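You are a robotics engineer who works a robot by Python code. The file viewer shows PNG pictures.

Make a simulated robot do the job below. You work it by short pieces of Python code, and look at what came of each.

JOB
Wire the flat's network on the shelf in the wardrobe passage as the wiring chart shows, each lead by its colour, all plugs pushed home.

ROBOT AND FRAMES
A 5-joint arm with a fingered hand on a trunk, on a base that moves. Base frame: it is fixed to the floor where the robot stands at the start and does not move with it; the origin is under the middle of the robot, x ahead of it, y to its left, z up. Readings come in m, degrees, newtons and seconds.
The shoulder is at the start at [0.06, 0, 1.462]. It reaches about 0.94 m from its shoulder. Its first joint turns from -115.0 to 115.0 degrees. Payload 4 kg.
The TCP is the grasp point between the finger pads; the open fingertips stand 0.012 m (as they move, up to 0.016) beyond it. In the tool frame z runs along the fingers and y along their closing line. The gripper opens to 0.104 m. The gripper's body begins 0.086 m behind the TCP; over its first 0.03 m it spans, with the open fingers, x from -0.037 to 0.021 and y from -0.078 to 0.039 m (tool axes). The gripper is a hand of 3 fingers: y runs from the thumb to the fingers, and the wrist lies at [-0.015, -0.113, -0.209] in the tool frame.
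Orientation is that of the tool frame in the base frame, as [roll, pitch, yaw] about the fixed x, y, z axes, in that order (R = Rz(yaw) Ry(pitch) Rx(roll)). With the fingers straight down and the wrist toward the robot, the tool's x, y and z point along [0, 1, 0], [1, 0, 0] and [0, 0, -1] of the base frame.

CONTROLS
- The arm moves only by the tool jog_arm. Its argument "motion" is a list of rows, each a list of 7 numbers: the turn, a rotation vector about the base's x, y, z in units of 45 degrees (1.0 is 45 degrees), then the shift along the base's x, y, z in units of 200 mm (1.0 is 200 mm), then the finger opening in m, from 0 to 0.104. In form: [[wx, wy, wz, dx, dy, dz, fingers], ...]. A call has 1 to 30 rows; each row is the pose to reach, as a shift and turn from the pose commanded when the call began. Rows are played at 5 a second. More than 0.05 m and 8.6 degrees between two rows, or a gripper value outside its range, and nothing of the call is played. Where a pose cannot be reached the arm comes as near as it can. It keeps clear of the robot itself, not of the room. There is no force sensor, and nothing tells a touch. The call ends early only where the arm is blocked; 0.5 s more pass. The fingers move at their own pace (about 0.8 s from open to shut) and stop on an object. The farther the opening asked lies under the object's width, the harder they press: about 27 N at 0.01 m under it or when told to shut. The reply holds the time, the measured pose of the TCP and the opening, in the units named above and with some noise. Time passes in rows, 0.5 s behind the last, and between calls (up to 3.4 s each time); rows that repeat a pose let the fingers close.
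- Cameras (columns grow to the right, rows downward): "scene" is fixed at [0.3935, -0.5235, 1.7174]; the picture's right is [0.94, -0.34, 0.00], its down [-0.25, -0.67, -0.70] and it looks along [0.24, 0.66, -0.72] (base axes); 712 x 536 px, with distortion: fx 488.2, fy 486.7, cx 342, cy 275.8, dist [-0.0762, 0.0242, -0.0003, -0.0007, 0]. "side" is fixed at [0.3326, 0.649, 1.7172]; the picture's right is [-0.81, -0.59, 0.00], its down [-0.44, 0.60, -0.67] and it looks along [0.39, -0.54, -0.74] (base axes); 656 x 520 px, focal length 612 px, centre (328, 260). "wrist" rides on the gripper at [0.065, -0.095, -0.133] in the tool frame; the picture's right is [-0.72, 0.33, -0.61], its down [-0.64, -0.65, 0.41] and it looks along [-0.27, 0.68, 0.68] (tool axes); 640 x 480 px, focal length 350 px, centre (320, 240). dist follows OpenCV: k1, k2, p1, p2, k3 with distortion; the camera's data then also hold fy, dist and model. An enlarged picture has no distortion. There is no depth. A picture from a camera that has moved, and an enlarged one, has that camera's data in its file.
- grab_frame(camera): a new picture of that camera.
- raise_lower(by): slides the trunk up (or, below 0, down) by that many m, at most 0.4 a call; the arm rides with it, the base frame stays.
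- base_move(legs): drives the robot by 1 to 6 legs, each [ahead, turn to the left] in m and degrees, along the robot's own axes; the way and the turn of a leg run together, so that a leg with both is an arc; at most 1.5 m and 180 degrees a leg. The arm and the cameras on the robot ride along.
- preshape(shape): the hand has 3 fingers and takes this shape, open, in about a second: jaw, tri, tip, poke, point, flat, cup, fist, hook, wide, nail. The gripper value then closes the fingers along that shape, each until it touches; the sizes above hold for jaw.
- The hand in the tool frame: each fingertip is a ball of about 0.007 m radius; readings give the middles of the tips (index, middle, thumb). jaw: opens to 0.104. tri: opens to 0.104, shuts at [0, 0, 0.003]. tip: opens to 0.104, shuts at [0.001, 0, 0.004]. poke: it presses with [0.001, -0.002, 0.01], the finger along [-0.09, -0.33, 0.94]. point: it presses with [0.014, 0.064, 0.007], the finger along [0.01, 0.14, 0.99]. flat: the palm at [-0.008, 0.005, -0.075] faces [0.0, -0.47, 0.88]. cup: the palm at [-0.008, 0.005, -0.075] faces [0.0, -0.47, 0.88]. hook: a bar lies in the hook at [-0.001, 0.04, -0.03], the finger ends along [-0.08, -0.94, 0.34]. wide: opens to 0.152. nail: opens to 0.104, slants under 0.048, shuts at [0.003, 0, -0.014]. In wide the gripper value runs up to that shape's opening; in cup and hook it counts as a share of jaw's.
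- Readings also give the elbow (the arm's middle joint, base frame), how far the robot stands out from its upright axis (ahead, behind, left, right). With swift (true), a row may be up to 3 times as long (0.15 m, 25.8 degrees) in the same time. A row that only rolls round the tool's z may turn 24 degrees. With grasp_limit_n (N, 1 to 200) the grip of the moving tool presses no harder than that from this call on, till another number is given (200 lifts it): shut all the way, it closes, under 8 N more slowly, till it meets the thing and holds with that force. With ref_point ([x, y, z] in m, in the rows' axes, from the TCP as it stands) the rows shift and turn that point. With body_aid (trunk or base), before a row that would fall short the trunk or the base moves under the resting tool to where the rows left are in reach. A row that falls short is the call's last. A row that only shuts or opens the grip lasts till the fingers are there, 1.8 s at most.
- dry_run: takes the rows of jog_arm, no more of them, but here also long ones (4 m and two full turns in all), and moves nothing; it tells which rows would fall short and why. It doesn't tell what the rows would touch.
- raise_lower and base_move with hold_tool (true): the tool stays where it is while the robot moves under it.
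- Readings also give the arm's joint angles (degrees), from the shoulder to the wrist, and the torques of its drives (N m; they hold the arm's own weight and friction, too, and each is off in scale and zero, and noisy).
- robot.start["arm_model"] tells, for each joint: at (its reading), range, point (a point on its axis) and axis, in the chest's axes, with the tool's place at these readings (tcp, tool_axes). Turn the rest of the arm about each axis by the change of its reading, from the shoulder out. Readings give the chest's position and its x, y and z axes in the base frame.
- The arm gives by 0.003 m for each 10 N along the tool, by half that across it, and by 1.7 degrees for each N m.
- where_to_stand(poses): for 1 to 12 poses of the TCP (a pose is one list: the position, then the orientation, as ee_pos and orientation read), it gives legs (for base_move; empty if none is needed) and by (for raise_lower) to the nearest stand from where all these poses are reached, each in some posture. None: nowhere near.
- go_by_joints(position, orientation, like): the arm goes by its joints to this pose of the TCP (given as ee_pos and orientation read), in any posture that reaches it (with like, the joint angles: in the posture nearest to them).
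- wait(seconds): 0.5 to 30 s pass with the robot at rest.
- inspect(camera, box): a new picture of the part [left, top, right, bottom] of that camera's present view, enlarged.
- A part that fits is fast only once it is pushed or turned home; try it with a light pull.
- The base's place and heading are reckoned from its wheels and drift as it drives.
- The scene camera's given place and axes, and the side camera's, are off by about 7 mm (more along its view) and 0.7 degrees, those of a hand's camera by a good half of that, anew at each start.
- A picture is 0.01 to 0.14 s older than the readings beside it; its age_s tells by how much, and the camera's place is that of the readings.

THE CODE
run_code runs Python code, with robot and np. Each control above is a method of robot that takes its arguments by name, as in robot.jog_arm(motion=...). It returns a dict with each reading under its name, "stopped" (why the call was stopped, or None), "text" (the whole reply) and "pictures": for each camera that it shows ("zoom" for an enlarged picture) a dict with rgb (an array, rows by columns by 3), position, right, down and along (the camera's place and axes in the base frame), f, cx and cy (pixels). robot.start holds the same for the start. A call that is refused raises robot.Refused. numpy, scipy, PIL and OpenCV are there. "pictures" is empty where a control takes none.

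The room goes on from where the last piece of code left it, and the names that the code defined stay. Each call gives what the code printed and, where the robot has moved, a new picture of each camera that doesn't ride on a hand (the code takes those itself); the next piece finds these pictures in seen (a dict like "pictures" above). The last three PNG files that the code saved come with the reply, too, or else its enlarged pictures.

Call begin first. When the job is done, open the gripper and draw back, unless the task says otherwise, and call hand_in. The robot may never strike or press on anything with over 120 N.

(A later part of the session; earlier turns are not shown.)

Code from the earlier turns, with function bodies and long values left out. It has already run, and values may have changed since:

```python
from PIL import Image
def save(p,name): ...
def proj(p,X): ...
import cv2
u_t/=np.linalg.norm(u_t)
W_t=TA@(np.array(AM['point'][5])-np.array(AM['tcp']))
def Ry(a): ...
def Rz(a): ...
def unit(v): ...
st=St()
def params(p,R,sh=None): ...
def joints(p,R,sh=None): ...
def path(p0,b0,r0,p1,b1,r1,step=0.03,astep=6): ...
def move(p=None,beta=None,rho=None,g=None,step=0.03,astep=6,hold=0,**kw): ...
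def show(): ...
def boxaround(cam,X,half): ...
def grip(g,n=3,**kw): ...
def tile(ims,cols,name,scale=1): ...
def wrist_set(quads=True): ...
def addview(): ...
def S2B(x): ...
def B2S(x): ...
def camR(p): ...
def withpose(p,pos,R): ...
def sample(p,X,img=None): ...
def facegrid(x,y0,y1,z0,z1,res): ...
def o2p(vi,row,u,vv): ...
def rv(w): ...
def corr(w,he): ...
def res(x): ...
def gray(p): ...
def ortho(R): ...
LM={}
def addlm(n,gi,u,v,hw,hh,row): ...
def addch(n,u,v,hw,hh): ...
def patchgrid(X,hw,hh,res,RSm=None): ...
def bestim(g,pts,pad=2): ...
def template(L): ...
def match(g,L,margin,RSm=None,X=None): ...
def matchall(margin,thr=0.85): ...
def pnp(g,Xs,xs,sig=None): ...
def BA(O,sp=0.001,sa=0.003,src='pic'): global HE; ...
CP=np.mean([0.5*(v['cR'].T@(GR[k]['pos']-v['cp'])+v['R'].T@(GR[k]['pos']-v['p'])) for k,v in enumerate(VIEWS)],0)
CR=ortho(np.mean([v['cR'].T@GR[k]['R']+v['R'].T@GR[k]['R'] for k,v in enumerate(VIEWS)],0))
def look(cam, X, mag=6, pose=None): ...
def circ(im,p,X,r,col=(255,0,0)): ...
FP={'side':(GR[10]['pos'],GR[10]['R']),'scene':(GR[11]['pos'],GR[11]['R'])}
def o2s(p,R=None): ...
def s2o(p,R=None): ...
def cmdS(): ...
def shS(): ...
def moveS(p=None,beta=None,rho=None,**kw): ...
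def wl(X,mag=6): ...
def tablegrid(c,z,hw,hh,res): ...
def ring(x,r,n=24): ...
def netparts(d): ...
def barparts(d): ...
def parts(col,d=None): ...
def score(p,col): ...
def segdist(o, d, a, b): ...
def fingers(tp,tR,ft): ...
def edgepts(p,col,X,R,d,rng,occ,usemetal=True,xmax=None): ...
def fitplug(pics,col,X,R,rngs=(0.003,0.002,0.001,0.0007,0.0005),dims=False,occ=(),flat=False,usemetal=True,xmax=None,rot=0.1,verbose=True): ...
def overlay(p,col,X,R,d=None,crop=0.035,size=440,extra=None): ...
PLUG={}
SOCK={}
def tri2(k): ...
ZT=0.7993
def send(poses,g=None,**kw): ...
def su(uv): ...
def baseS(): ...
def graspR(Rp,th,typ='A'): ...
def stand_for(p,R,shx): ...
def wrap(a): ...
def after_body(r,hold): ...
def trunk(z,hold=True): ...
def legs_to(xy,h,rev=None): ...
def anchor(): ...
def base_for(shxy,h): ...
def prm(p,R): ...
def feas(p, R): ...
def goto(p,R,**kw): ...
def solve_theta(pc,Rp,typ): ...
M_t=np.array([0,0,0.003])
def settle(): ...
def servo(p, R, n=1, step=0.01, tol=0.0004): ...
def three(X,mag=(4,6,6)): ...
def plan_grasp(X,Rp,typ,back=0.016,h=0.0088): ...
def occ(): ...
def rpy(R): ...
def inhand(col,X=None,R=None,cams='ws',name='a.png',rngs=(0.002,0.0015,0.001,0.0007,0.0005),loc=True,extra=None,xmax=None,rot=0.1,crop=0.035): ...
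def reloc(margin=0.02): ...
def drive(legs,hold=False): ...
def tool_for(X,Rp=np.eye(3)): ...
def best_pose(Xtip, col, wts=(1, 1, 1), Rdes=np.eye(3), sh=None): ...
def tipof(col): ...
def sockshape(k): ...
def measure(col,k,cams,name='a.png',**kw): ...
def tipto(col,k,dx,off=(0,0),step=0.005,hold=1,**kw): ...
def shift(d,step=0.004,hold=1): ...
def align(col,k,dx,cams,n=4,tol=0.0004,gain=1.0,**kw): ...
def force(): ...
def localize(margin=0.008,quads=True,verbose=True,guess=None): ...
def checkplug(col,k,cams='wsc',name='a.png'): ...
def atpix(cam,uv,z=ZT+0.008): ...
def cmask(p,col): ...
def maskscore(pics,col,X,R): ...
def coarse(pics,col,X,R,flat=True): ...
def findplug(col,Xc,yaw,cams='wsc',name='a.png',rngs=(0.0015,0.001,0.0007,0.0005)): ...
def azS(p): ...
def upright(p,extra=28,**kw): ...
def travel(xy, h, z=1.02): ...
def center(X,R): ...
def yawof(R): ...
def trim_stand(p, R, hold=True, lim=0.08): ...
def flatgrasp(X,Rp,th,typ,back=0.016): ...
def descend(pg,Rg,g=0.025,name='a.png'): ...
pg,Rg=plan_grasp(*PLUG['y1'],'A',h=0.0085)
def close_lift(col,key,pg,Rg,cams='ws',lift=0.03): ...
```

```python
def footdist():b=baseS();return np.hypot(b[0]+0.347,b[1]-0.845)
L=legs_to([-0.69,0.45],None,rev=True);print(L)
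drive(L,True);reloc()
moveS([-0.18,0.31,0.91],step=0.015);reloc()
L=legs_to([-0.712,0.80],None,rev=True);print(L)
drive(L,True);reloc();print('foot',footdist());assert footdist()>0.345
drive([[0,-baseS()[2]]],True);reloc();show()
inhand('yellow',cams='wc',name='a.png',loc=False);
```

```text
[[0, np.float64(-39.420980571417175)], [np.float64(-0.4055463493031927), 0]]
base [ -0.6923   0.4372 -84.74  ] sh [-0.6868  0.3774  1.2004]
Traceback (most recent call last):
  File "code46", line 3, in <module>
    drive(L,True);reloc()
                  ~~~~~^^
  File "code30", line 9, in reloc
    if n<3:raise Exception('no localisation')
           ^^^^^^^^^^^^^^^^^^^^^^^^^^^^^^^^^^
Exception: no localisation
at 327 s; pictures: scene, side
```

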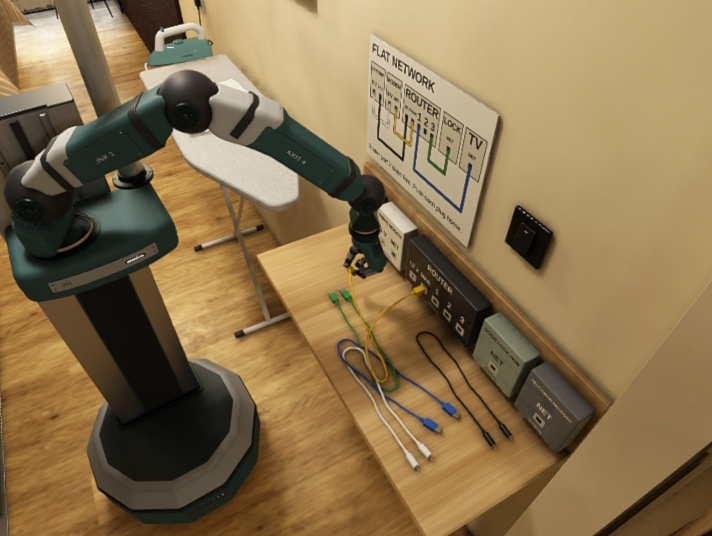

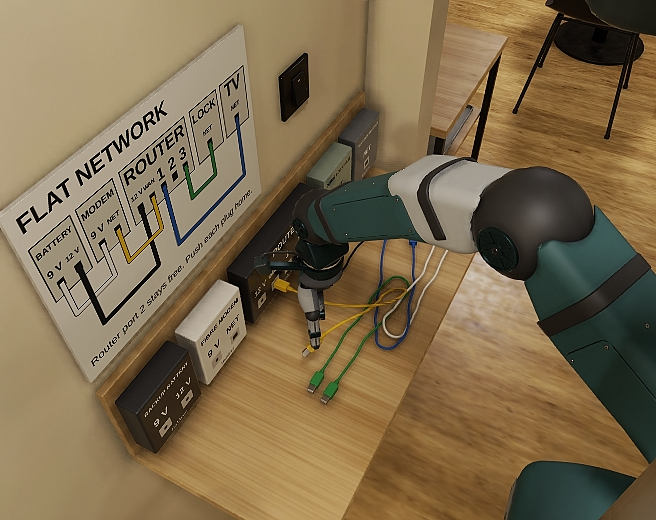

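```python
upright([-0.18,0.31,0.92],32,step=0.015);reloc()
L=legs_to([-0.712,0.80],None,rev=True);print(L)
drive(L,True);reloc();print('foot',footdist());assert footdist()>0.345
drive([[0,-baseS()[2]]],True);reloc();show()
inhand('yellow',cams='wc',name='a.png',loc=False);
```

```text
Traceback (most recent call last):
  File "code47", line 1, in <module>
    upright([-0.18,0.31,0.92],32,step=0.015);reloc()
                                             ~~~~~^^
  File "code30", line 9, in reloc
    if n<3:raise Exception('no localisation')
           ^^^^^^^^^^^^^^^^^^^^^^^^^^^^^^^^^^
Exception: no localisation
at 330 s; pictures: scene, side
```

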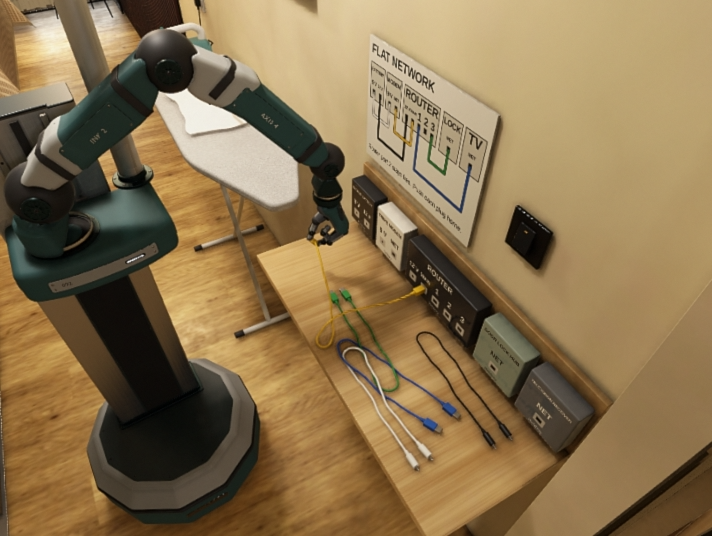

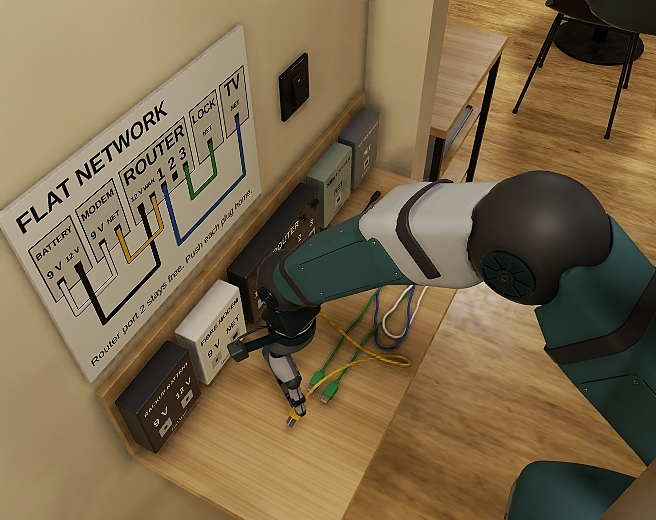

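```python
w=robot.grab_frame(camera='wrist')['pictures']['wrist'];p,R=cmdS();q=withpose(w,p+R@CP,R@CR);im=w['rgb'].copy()
for n,L in LM.items():
    if (L['X']-q['position'])@q['along']>0.02:cv2.circle(im,tuple(proj(q,L['X']).round().astype(int)),3,(255,0,0),-1)
Image.fromarray(im).save('a.png');show()
```

```text
t 329.1 p [0.636  0.346  0.9198] cmd-p mm [-0.9172  1.9208 -0.8495] dR [-0.04 -0.31 -0.02] w 0.006 q [-74.7  48.2  90.8  41.3  24.3] tau [ -0.21 -15.16  -4.02   0.21   0.08] base [  0.1085   0.3894 -76.1   ] sh [0.1234 0.3306 1.1993]
at 330 s; pictures: a.png
```

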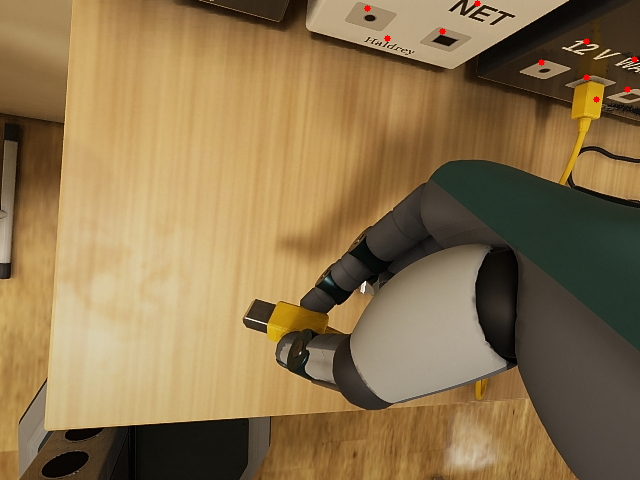

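```python
_reloc=reloc
def reloc(margin=0.02):
    try:_reloc(margin)
    except Exception:
        if localize(0.016) is None:raise Exception('no localisation')
        anchor()
moveS([-0.19,0.30,0.945],step=0.015);reloc()
L=legs_to([-0.712,0.80],None,rev=True);print(L)
drive(L,True);reloc();print('foot',footdist());assert footdist()>0.345
drive([[0,-baseS()[2]]],True);reloc();show()
inhand('yellow',cams='wc',name='a.png',loc=False);
```

```text
loc n=5 med=0.02px tcp [-0.1839  0.3009  0.9453] true-cmd mm [6.14 0.86 0.32] deg [ 0.17  0.04 -0.05]
anchored: base [ -0.686    0.4382 -85.6386] sh [-0.6815  0.3784  1.2007]
[[0, np.float64(-0.2555583264307302)], [np.float64(-0.36270601819130294), 0]]
BODY t: 337.6
ee_pos: [0.6251, 0.3349, 0.9447]
orientation: [-142.8, 0.0, 62.9]
width: 0.0059
shape: tip
fingertips: [[-0.0002, 0.012, 0.005], [-0.0093, -0.0014, -0.0586], [0.0021, -0.0134, 0.003]]
joint angles: [-49.4, 68.5, 0.0, 45.2, 0.0, 66.3, -0.1]
joint torques: [-0.34, -18.5, -0.49, -5.69, -0.01, 0.16, 0.06]
elbow: [0.3477, 0.4625, 1.2894]
trunk travel left (down, up): [-0.713, 0.277]
robot x, y, heading: [0.0415, 0.6709, -76.7]
stands out: [0.55, 0.286, 0.567, 0.326]
chest position: [0.0408, 0.6701, 1.2002]
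chest axes: [[0.2304, -0.9731, -0.0005], [0.9731, 0.2304, -0.0003], [0.0004, -0.0004, 1.0]]
cut short: leg 2
base [ -0.7068   0.7267 -86.1806] sh [-0.7028  0.6668  1.2015]
coarse 3 0 shift mm [ 0.7  5.1 -1. ] yaw -0.07
loc n=5 med=0.02px tcp [-0.1857  0.3045  0.9453] true-cmd mm [-0.42 -0.18  0.15] deg [ 0.09 -0.07  0.1 ]
anchored: base [ -0.7067   0.7315 -86.1695] sh [-0.7027  0.6716  1.2007]
foot 0.3772179156706142
base [-0.707   0.7315 -4.4762] sh [-0.6472  0.7268  1.2008]
localize failed 2
localize failed 2
Traceback (most recent call last):
  File "code49", line 10, in <module>
    drive([[0,-baseS()[2]]],True);reloc();show()
                                  ~~~~~^^
  File "code49", line 5, in reloc
    if localize(0.016) is None:raise Exception('no localisation')
                               ^^^^^^^^^^^^^^^^^^^^^^^^^^^^^^^^^^
Exception: no localisation
at 351 s; pictures: scene, side, 643_zoom.png, 644_zoom.png, 645_zoom.png
```

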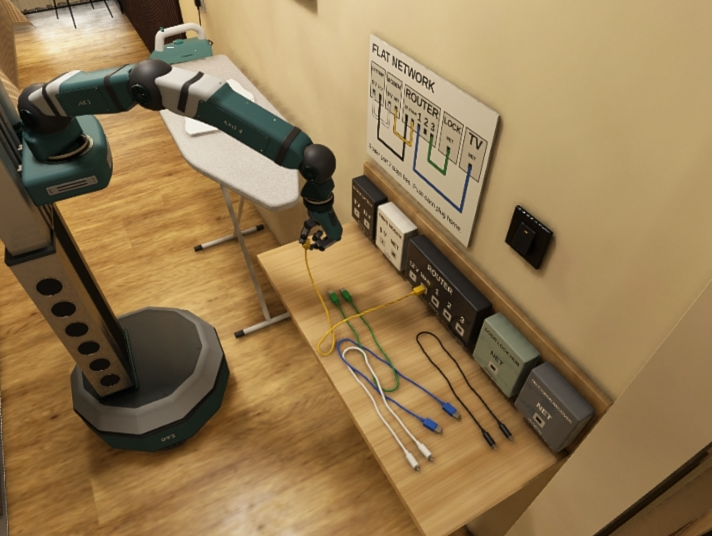

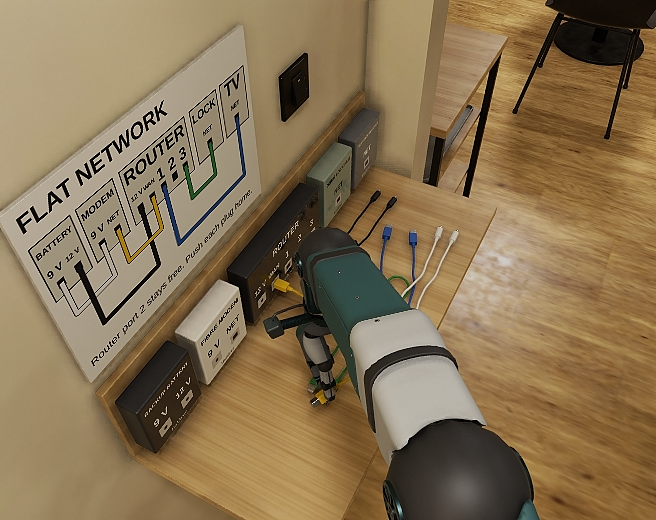

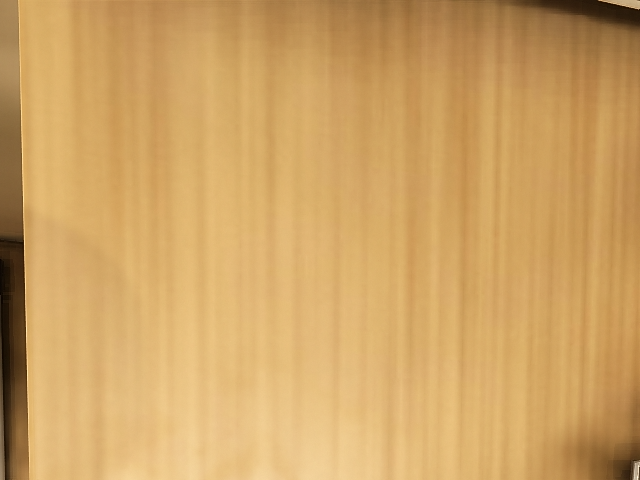

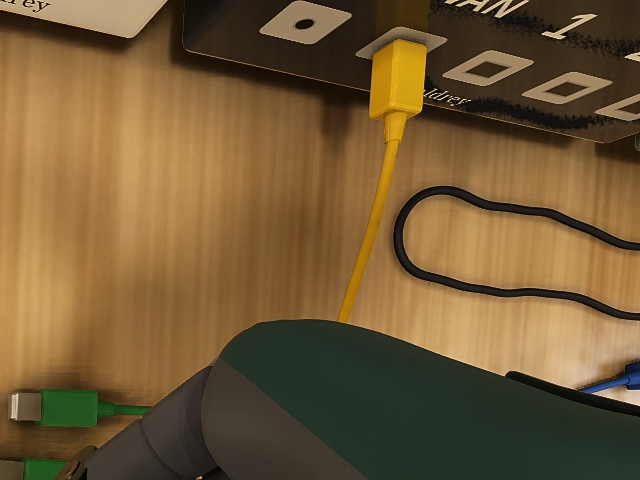

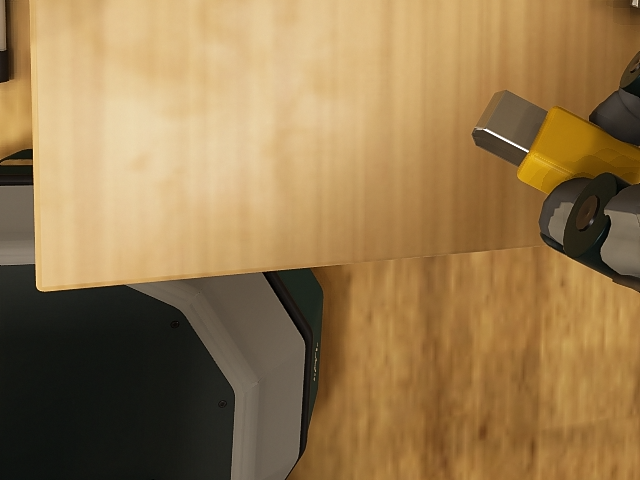

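```python
moveS([-0.16,0.28,0.92],60,20,step=0.015,astep=4);moveS([-0.12,0.25,0.89],35,55,step=0.015,astep=4);settle();reloc();show();print(st.r['fingertips'])
def refind(col,cams,name='a.png'):
    localize(0.005,verbose=False)
    X=st.tp+st.tR@st.hX;R=st.tR@st.hR;c=X-R[:,0]*0.006
    pics={'w':wl(c,4),'s':look('side',c),'c':look('scene',c)};L=[pics[k] for k in cams];piv=st.tp+st.tR@M_t;best=None
    for pit in [0,-10,10,-20,20,-30,30]:
        for yw in [0,-10,10]:
            D=R@Ry(pit)@Rz(yw)@R.T
            X1,R1,_=fitplug(L,col,piv+D@(X-piv),D@R,occ=occ(),rngs=(0.003,0.002,0.001),verbose=False,rot=0.15)
            sc=0
            for p in L:
                for k,a,b,s,N,uv,pxmm in edgepts(p,col,X1,R1,None,0.0005,occ()):
                    Ps=parts(col)[k];r=((proj(p,(Ps[a]*(1-s)+Ps[b]*s)@R1.T+X1)-uv)*N).sum(1)/pxmm;sc+=np.exp(-(r/0.2)**2).sum()
            if best is None or sc>best[0]:best=(sc,X1,R1)
    print('refind score',round(best[0],1));return inhand(col,best[1],best[2],cams=cams,name=name,loc=False,rngs=(0.001,0.0007,0.0005))
refind('yellow','wc');save(st.wims[0],'b.png')
```

```text
coarse 11 0 shift mm [-1.2 -0.6 -1. ] yaw -0.1
loc n=20 med=0.04px tcp [-0.121   0.2494  0.8887] true-cmd mm [ 0.18  0.01 -0.32] deg [-0.04 -0.07 -0.04]
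anchored: base [-0.7068  0.7325 -2.8443] sh [-0.6469  0.7295  1.1994]
t 356.6 p [0.6857 0.2724 0.8885] cmd-p mm [ 0.9962 -0.9013  0.9485] dR [-0.03  0.05 -0.03] w 0.0051 q [ 42.6  62.6  88.8 -26.4  55.1] tau [ -0.19 -17.39  -4.13  -1.03  -0.02] base [0.0386 0.6672 5.    ] sh [0.1003 0.6755 1.2002]
[[0.0022, 0.0109, 0.0046], [-0.0093, -0.0014, -0.0586], [0.0039, -0.0149, 0.0043]]
refind score 144.1
yellow X [-0.0997  0.248   0.8923] rpy [  6.  -24.6 -12.5] n [73, 51, 27, 48] med 0.59
  pinch in plug frame mm [-19.8  -2.5   2.9] a_tool [0.921 0.267 0.284] b_tool [ 0.259 -0.964  0.066] w 0.0051
at 357 s; pictures: scene, side, a.png, b.png
```

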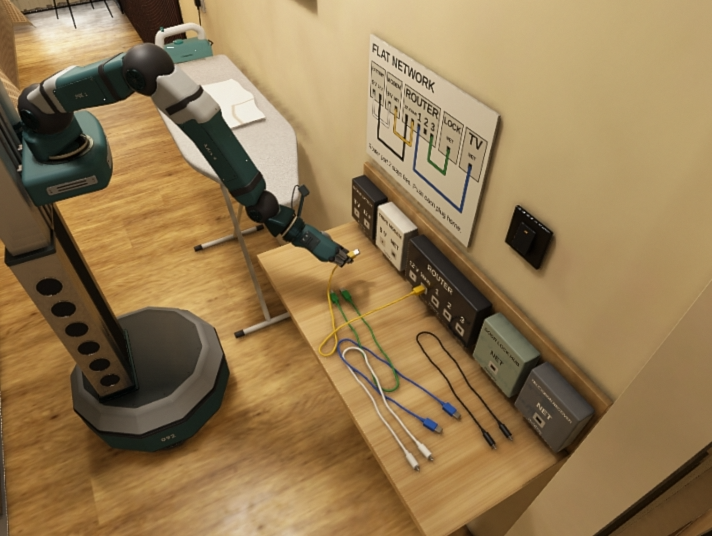

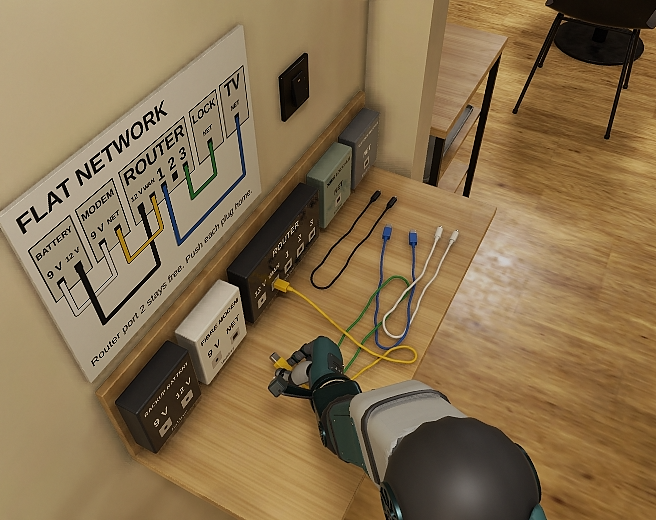

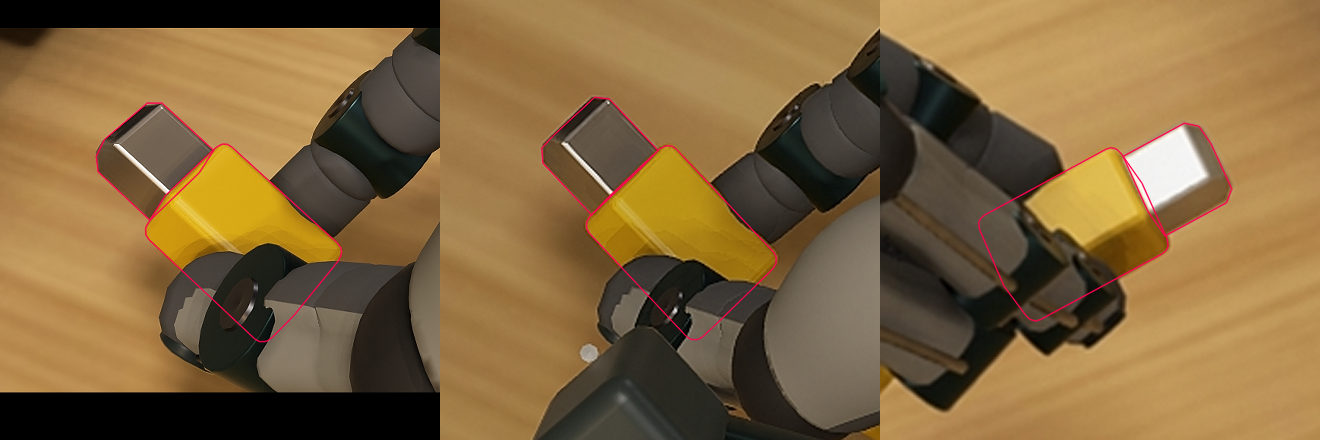

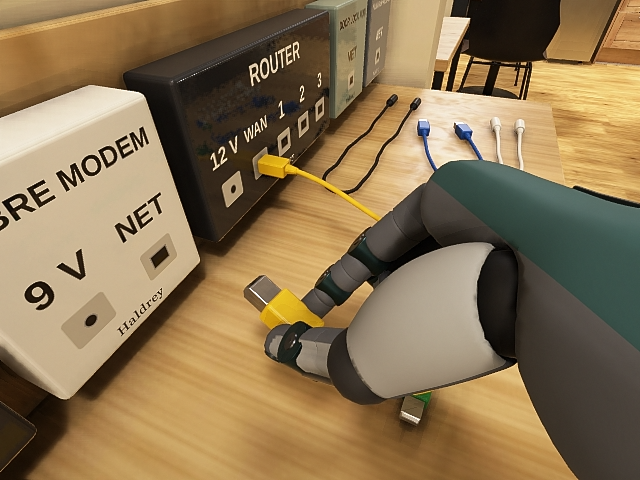

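```python
pc=np.array([-0.085,0.275,ZT+0.009]);Rg=graspR(np.eye(3),52,'A');print(prm(pc,Rg));Rg=feas(pc,Rg);pg=pc-Rg@M_t
goto(pg+[0,0,0.04],Rg,step=0.015);servo(pg+[0,0,0.012],Rg,0);servo(pg+[0,0,0.001],Rg,0,step=0.004)
inhand('yellow',cams='wc',name=None,rngs=(0.004,0.003,0.002,0.001,0.0007))
grip(0.02,5);settle();localize(0.005)
PLUG['y1']=findplug('yellow',center(st.pX,Rz(yawof(st.pR))),yawof(st.pR),'wc')
save(look('scene',np.array([-0.14,0.17,0.83]),3),'c.png')
```

```text
(np.float64(-33.499906005310294), np.float64(29.473782317756655), np.float64(65.99324538600597), np.float64(-2.082184893997317))
servo err mm [ 0.74 -0.78 -1.31] deg [-0.18  0.19  0.03]
servo err mm [-1.06  0.45  0.19] deg [-0.21  0.03  0.17]
yellow X [-0.0684  0.2734  0.8155] rpy [-17.4 -11.7 -21.5] n [37, 23, 11, 16] med 1.02
  pinch in plug frame mm [-17.2  -3.6  -3.4] a_tool [0.713 0.376 0.592] b_tool [ 0.019 -0.854  0.519] w 0.0061
loc n=8 med=0.06px tcp [-0.0877  0.2751  0.8117] true-cmd mm [ 0.74 -0.29  0.41] deg [-0.17  0.07  0.1 ]
  coarse score 0.61 [ 3.  11.  17.7]
yellow X [-0.0658  0.2843  0.8057] rpy [ 1.1  5.6 29.4] n [83, 53, 62, 28] med 0.42
at 364 s; pictures: scene, side, a.png, c.png
```

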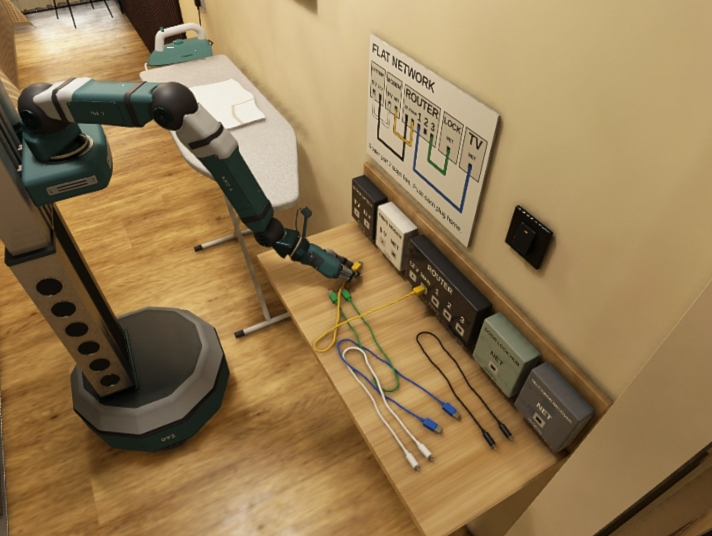

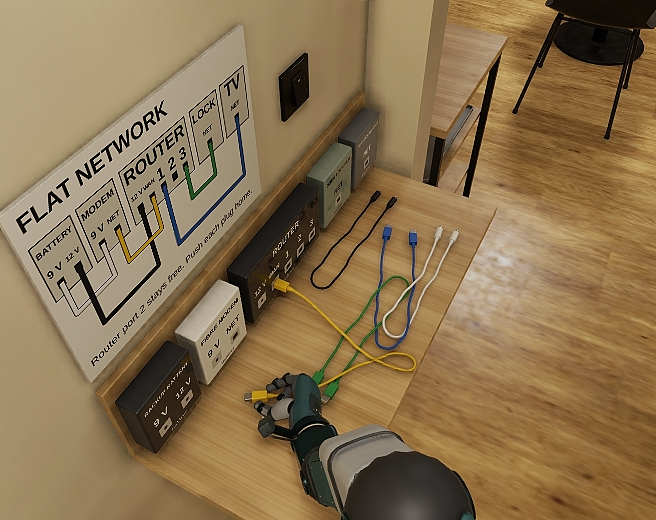

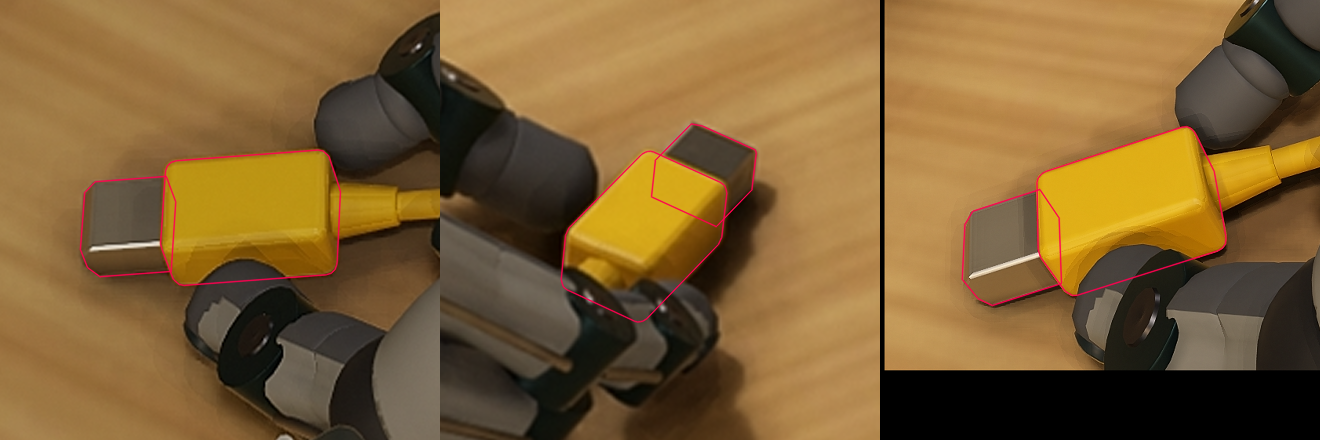

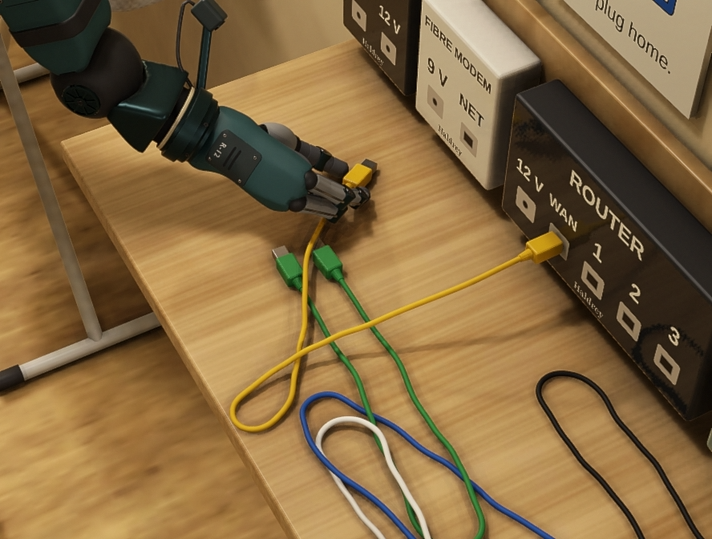

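```python
grip(0.034,3);shift([-0.005,0,0.03],step=0.008);shift([-0.02,0,0.07],step=0.02);reloc()
PLUG['y1']=findplug('yellow',center(*PLUG['y1']),yawof(PLUG['y1'][1]),'wc')
p_,R_=flatgrasp(*PLUG['y1'],54,'A')
for x in [-0.7,-0.75,-0.8]:print(stand_for(p_,R_,x))
for th in [48,52]:print(stand_for(SOCK['modN']-[0.015,0,0],graspR(np.eye(3),th),-0.63))
save(look('scene',np.array([-0.14,0.17,0.83]),3),'c.png')
```

```text
coarse 12 0 shift mm [0.4 0.8 1.2] yaw 0.18
loc n=21 med=0.03px tcp [-0.1126  0.2762  0.9121] true-cmd mm [ 0.4  -0.01 -0.4 ] deg [-0.09 -0.02 -0.08]
anchored: base [-0.7071  0.7319 -2.7477] sh [-0.6472  0.729   1.1991]
  coarse score 0.45 [0.8 0.8 0. ]
yellow X [-0.066   0.2842  0.806 ] rpy [ 2.3  6.1 30.7] n [0, 20, 102, 30] med 0.7
(array([-0.7   ,  0.3715]), np.float64(-12.249023446530707), np.float64(0.4187116509838044), array([-0.2908,  0.2826,  0.9168]))
(array([-0.75  ,  0.3823]), np.float64(-12.249023446530707), np.float64(0.46987643139831586), array([-0.2908,  0.2826,  0.9168]))
(array([-0.8   ,  0.3932]), np.float64(-12.249023446530707), np.float64(0.5210412118128271), array([-0.2908,  0.2826,  0.9168]))
(array([-0.63  ,  0.7937]), np.float64(-45.39999388009387), np.float64(0.6400637832121974), array([-0.1806,  0.338 ,  0.9929]))
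(array([-0.63  ,  0.7596]), np.float64(-43.72098051505862), np.float64(0.6099840851518111), array([-0.1892,  0.338 ,  0.981 ]))
at 368 s; pictures: scene, side, a.png, c.png
```

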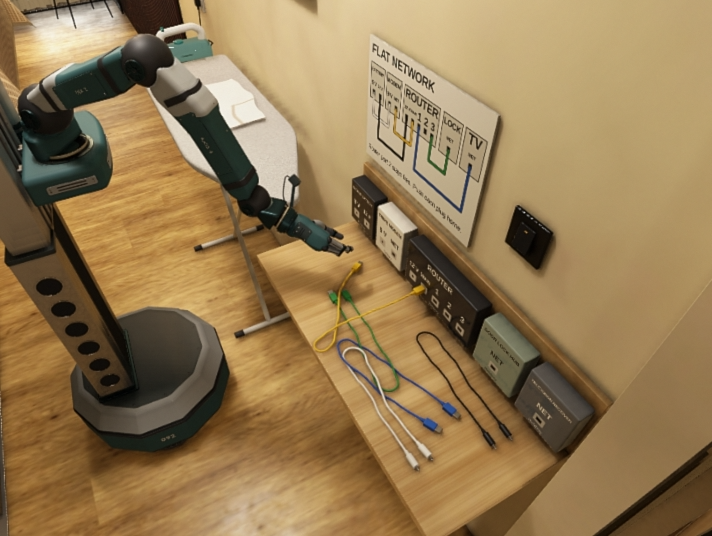

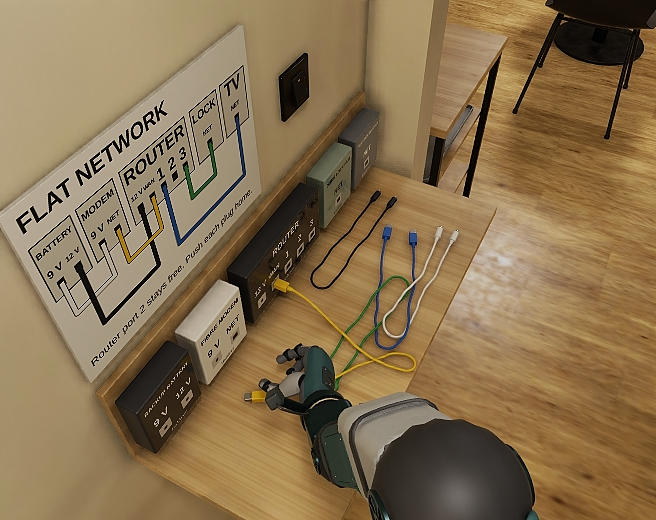

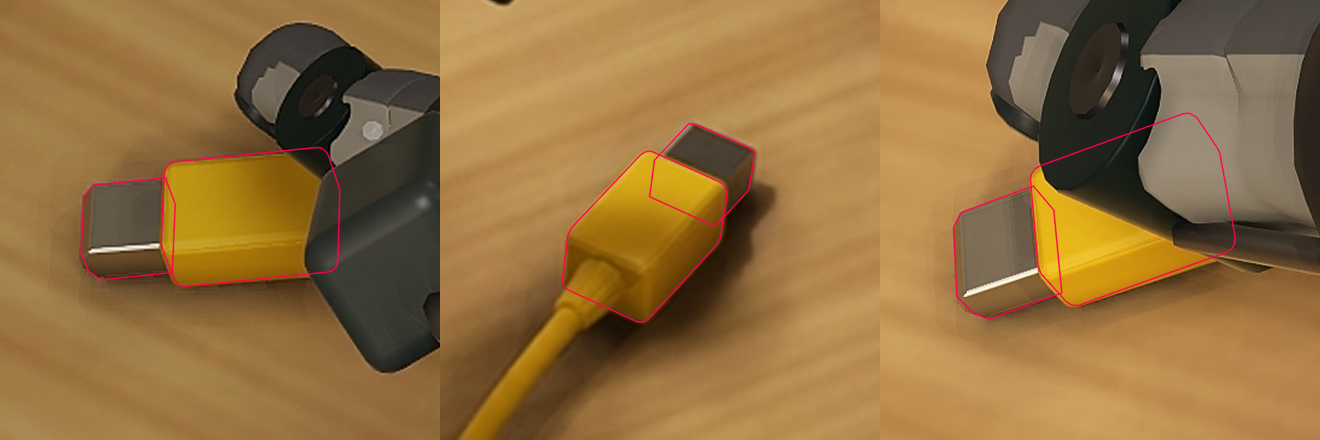

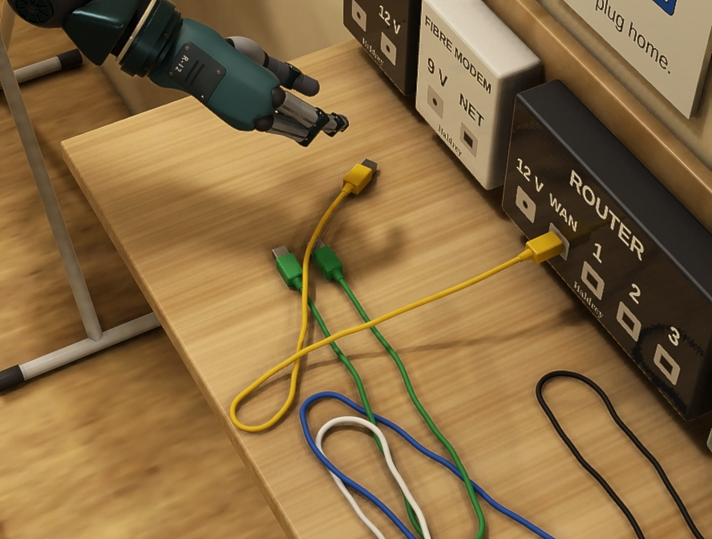

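```python
p=withpose(robot.inspect(camera='scene',box=[0,230,200,536])['pictures']['zoom'],*FP['scene']);im=p['rgb'].copy()
for x,col in [(-1.1,(0,255,255)),(-1.2,(255,0,0)),(-1.3,(0,0,255))]:
    Q=np.array([[x,y,0] for y in np.arange(-0.2,1.6,0.1)]);uv=proj(p,Q).round().astype(np.int32);cv2.polylines(im,[uv],False,col,1,cv2.LINE_AA)
    for k in [4,7,10]:cv2.putText(im,'%.1f'%Q[k,1],tuple(uv[k]),0,0.4,col)
Image.fromarray(im).save('a.png')
```

```text
at 368 s; pictures: a.png
```

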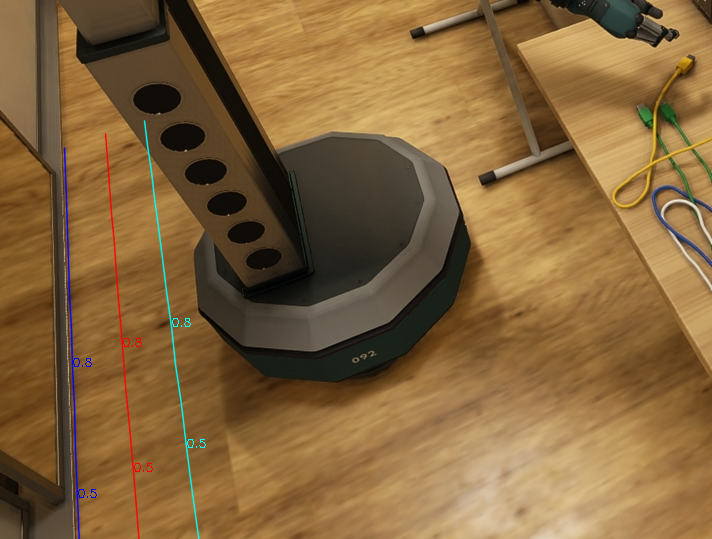

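```python
travel([-0.854,0.378],60)
trunk(1.13)
moveS([-0.2,0.28,0.95],45,50);settle();reloc()
PLUG['y1']=findplug('yellow',center(*PLUG['y1']),yawof(PLUG['y1'][1]),'wc',None)
trim_stand(*flatgrasp(*PLUG['y1'],49,'A',0.015),hold=False)
pg,Rg=plan_grasp(*PLUG['y1'],'A',back=0.0145,h=0.0085)
descend(pg,Rg,0.026)
```

```text
base [-0.707   0.7318 65.6912] sh [-0.6823  0.7865  1.1992]
base [-0.8523  0.3874 67.4888] sh [-0.8294  0.4429  1.1989]
base [-0.8519  0.3872 59.8619] sh [-0.8218  0.4391  1.1995]
coarse 15 0 shift mm [-1.1 -4.1  0.8] yaw -0.15
loc n=29 med=0.03px tcp [-0.2009  0.2758  0.9518] true-cmd mm [ 0.18 -0.12  1.02] deg [0.04 0.27 0.01]
anchored: base [-0.8521  0.3833 59.5835] sh [-0.8217  0.4351  1.1312]
  coarse score 0.98 [0.4 0.4 0.1]
yellow X [-0.0657  0.2843  0.8056] rpy [-0.6  6.3 29.4] n [115, 38, 88, 38] med 0.48
trim 0.009
base [-0.8491  0.3914 59.5835] sh [-0.8187  0.4432  1.1319]
coarse 15 0 shift mm [ 0.8 -1.  -1.6] yaw -0.0
loc n=29 med=0.04px tcp [-0.1968  0.2828  0.9519] true-cmd mm [ 0.27 -0.09  0.93] deg [0.04 0.27 0.  ]
anchored: base [-0.848   0.3903 59.5823] sh [-0.8176  0.4421  1.1312]
theta 49.2 joints [ -8.94 -13.3   64.19 -19.45  62.56   0.59]
servo err mm [-0.34  2.22 -1.64] deg [-0.07  0.32  0.05]
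servo err mm [ 0.6  -1.11  1.09] deg [-0.16  0.33 -0.11]
at 399 s; pictures: scene, side, a.png
```

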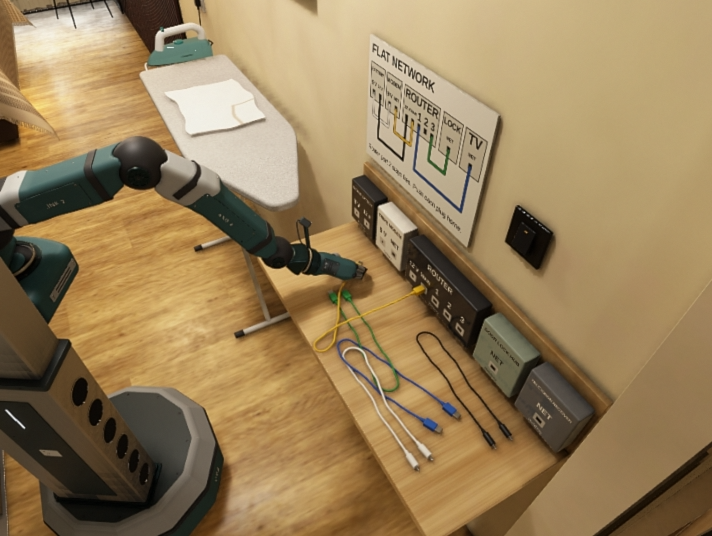

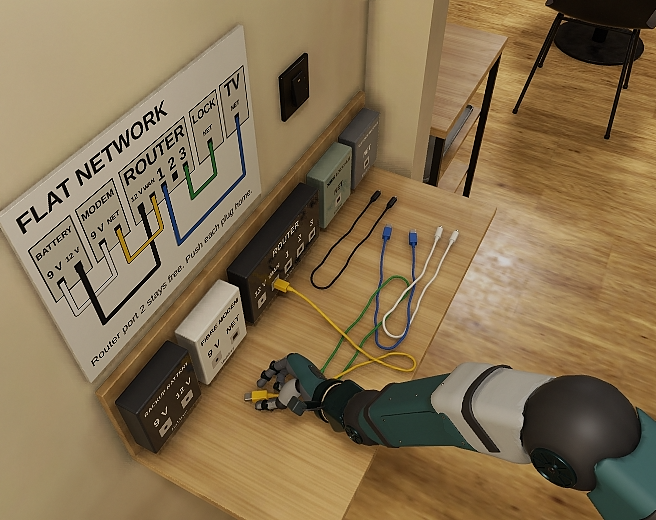

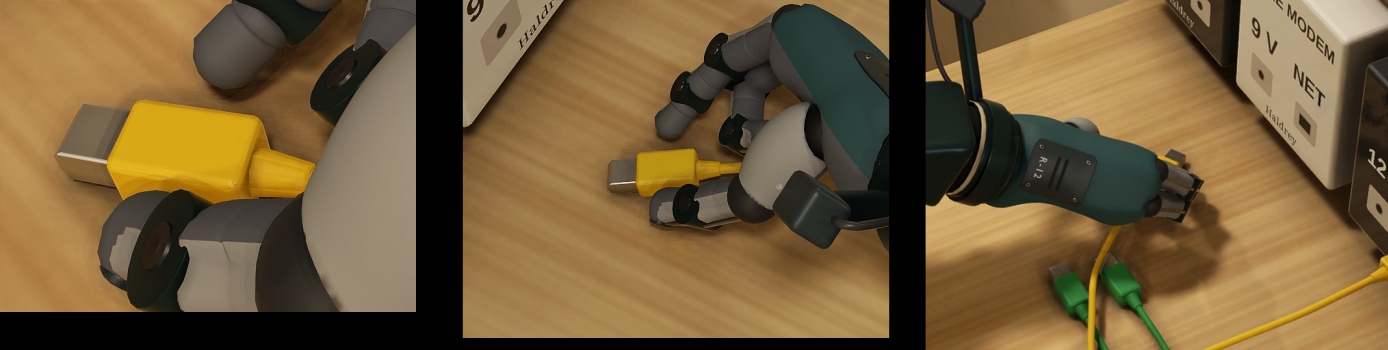

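```python
def close_lift(col,key,pg,Rg,cams='ws',lift=0.03):
    servo(pg,Rg,1,step=0.004,tol=0.0011)
    for lim in [5,20,200]:grip(0.0,4,grasp_limit_n=lim);print(lim,st.w,st.r['fingertips'])
    inhand(col,*PLUG[key],cams=cams,name=None)
    moveS(cmdS()[0]+[0,0,lift],step=0.008,hold=1);inhand(col,cams=cams,name='a.png')
close_lift('yellow','y1',pg,Rg)
def line_dist(p,R):
    w=p+R@W_t;u=unit((R@u_t)[:2]);n=np.array([-u[1],u[0]]);h=np.radians(baseS()[2]);hv=np.array([np.cos(h),np.sin(h)]);d=((w-shS())[:2]@n)/(hv@n)
    sh=shS()[:2]+hv*d;print('drive',round(d,3),'base then',baseS()[:2]+hv*d,'reach',np.linalg.norm(w[:2]-sh).round(3),'J1',round(wrap(np.degrees(np.arctan2(u[1],u[0]))-baseS()[2]),1));return d
line_dist(*tool_for(SOCK['modN']));
```

```text
servo err mm [-0.46 -1.33  1.56] deg [-0.13  0.31 -0.16]
servo err mm [ 0.26  1.01 -0.06] deg [-0.05  0.26 -0.04]
5 0.0068 [[-0.0001, 0.0143, 0.0053], [-0.0079, -0.0026, -0.0515], [0.001, -0.0114, 0.0032]]
20 0.0073 [[-0.0001, 0.0127, 0.0037], [-0.008, -0.0023, -0.0578], [0.0005, -0.0108, 0.0024]]
200 0.0068 [[0.0011, 0.0131, 0.0036], [-0.008, -0.0023, -0.0578], [0.0005, -0.0108, 0.0024]]
yellow X [-0.065   0.2831  0.8056] rpy [ 1.3  5.1 30.2] n [57, 43, 51, 43] med 0.46
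  pinch in plug frame mm [-14.5   1.7   2. ] a_tool [ 0.585 -0.014  0.811] b_tool [ 0.012 -1.    -0.026] w 0.0068
yellow X [-0.066   0.2845  0.834 ] rpy [ 0.7  5.1 30. ] n [58, 40, 59, 51] med 0.52
  pinch in plug frame mm [-14.3   1.3   2.3] a_tool [ 0.588 -0.011  0.809] b_tool [ 0.001 -1.    -0.014] w 0.0084
drive 0.368 base then [-0.6612  0.7092] reach 0.605 J1 -103.4
at 405 s; pictures: scene, side, a.png
```

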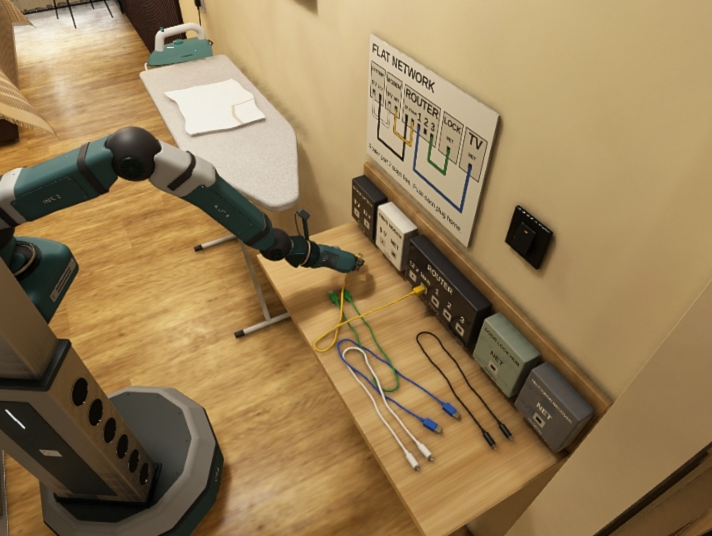

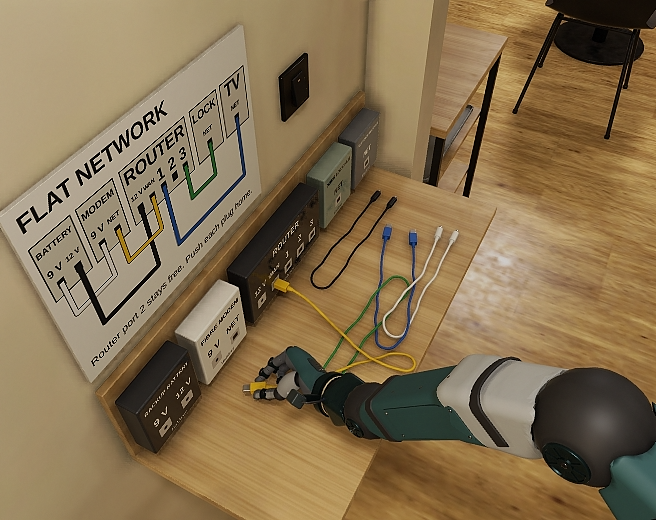

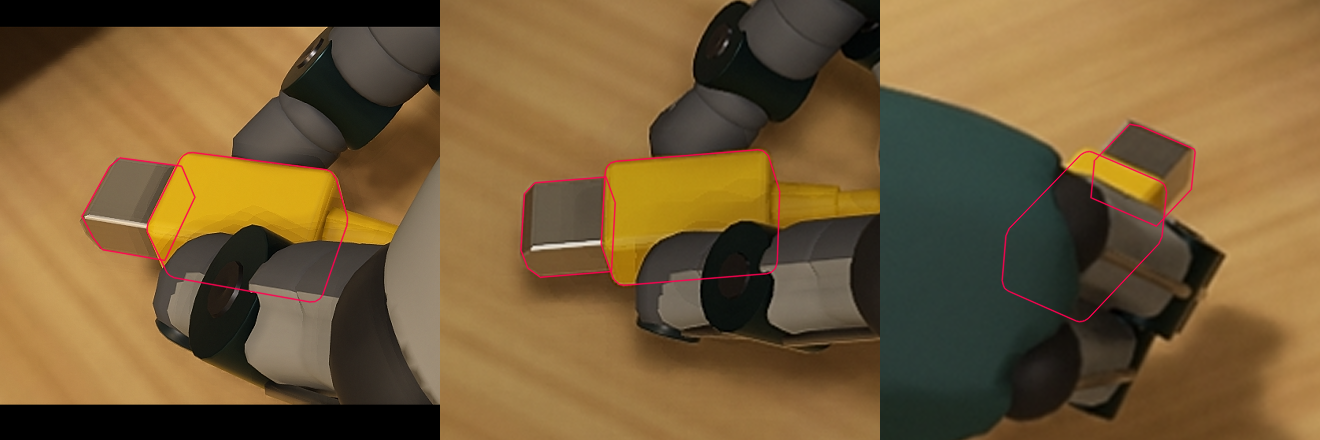

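```python
def creep(d,home,n=4):
    for i in range(n):
        moveS(home,step=0.025);drive([[d/n,0]],False)
creep(0.36,[-0.135,0.215,0.858]);reloc();print('foot',footdist())
moveS([-0.07,0.225,0.866],step=0.015);settle()
measure('yellow','modN','wc');line_dist(*tool_for(SOCK['modN']));print(best_pose(SOCK['modN'],'yellow')[2:])
```

```text
base [-0.8019  0.4674 59.5463] sh [-0.7715  0.5191  1.1323]
base [-0.7565  0.544  59.5379] sh [-0.7261  0.5957  1.1326]
base [-0.714   0.6183 59.4736] sh [-0.6835  0.6699  1.1323]
base [-0.6684  0.6963 59.467 ] sh [-0.6379  0.748   1.1324]
coarse 10 0 shift mm [ 2.8 -2.3 -1.7] yaw -0.25
loc n=17 med=0.04px tcp [-0.0875  0.2939  0.8577] true-cmd mm [-1.25  0.6   0.92] deg [0.32 0.03 0.2 ]
anchored: base [-0.6665  0.6951 59.4143] sh [-0.636   0.7468  1.1316]
foot 0.3529095189112614
yellow X [-0.0522  0.2243  0.8606] rpy [ 0.6  4.  -1.6] n [61, 41, 36, 40] med 0.49
  pinch in plug frame mm [-14.7   0.6   2.1] a_tool [0.601 0.015 0.799] b_tool [ 0.013 -1.     0.01 ] w 0.0064
  TIP - socket mm [-39.33  -0.5   -4.4 ] rpy [ 0.6  4.  -1.6] tau [  0.03 -17.55  -5.16  -1.04   0.04]
drive -0.004 base then [-0.6675  0.6902] reach 0.6 J1 -102.0
(array([28.0943, 64.8048]), array([-0.3,  0.3, -0.7]))
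at 421 s; pictures: scene, side, a.png
```

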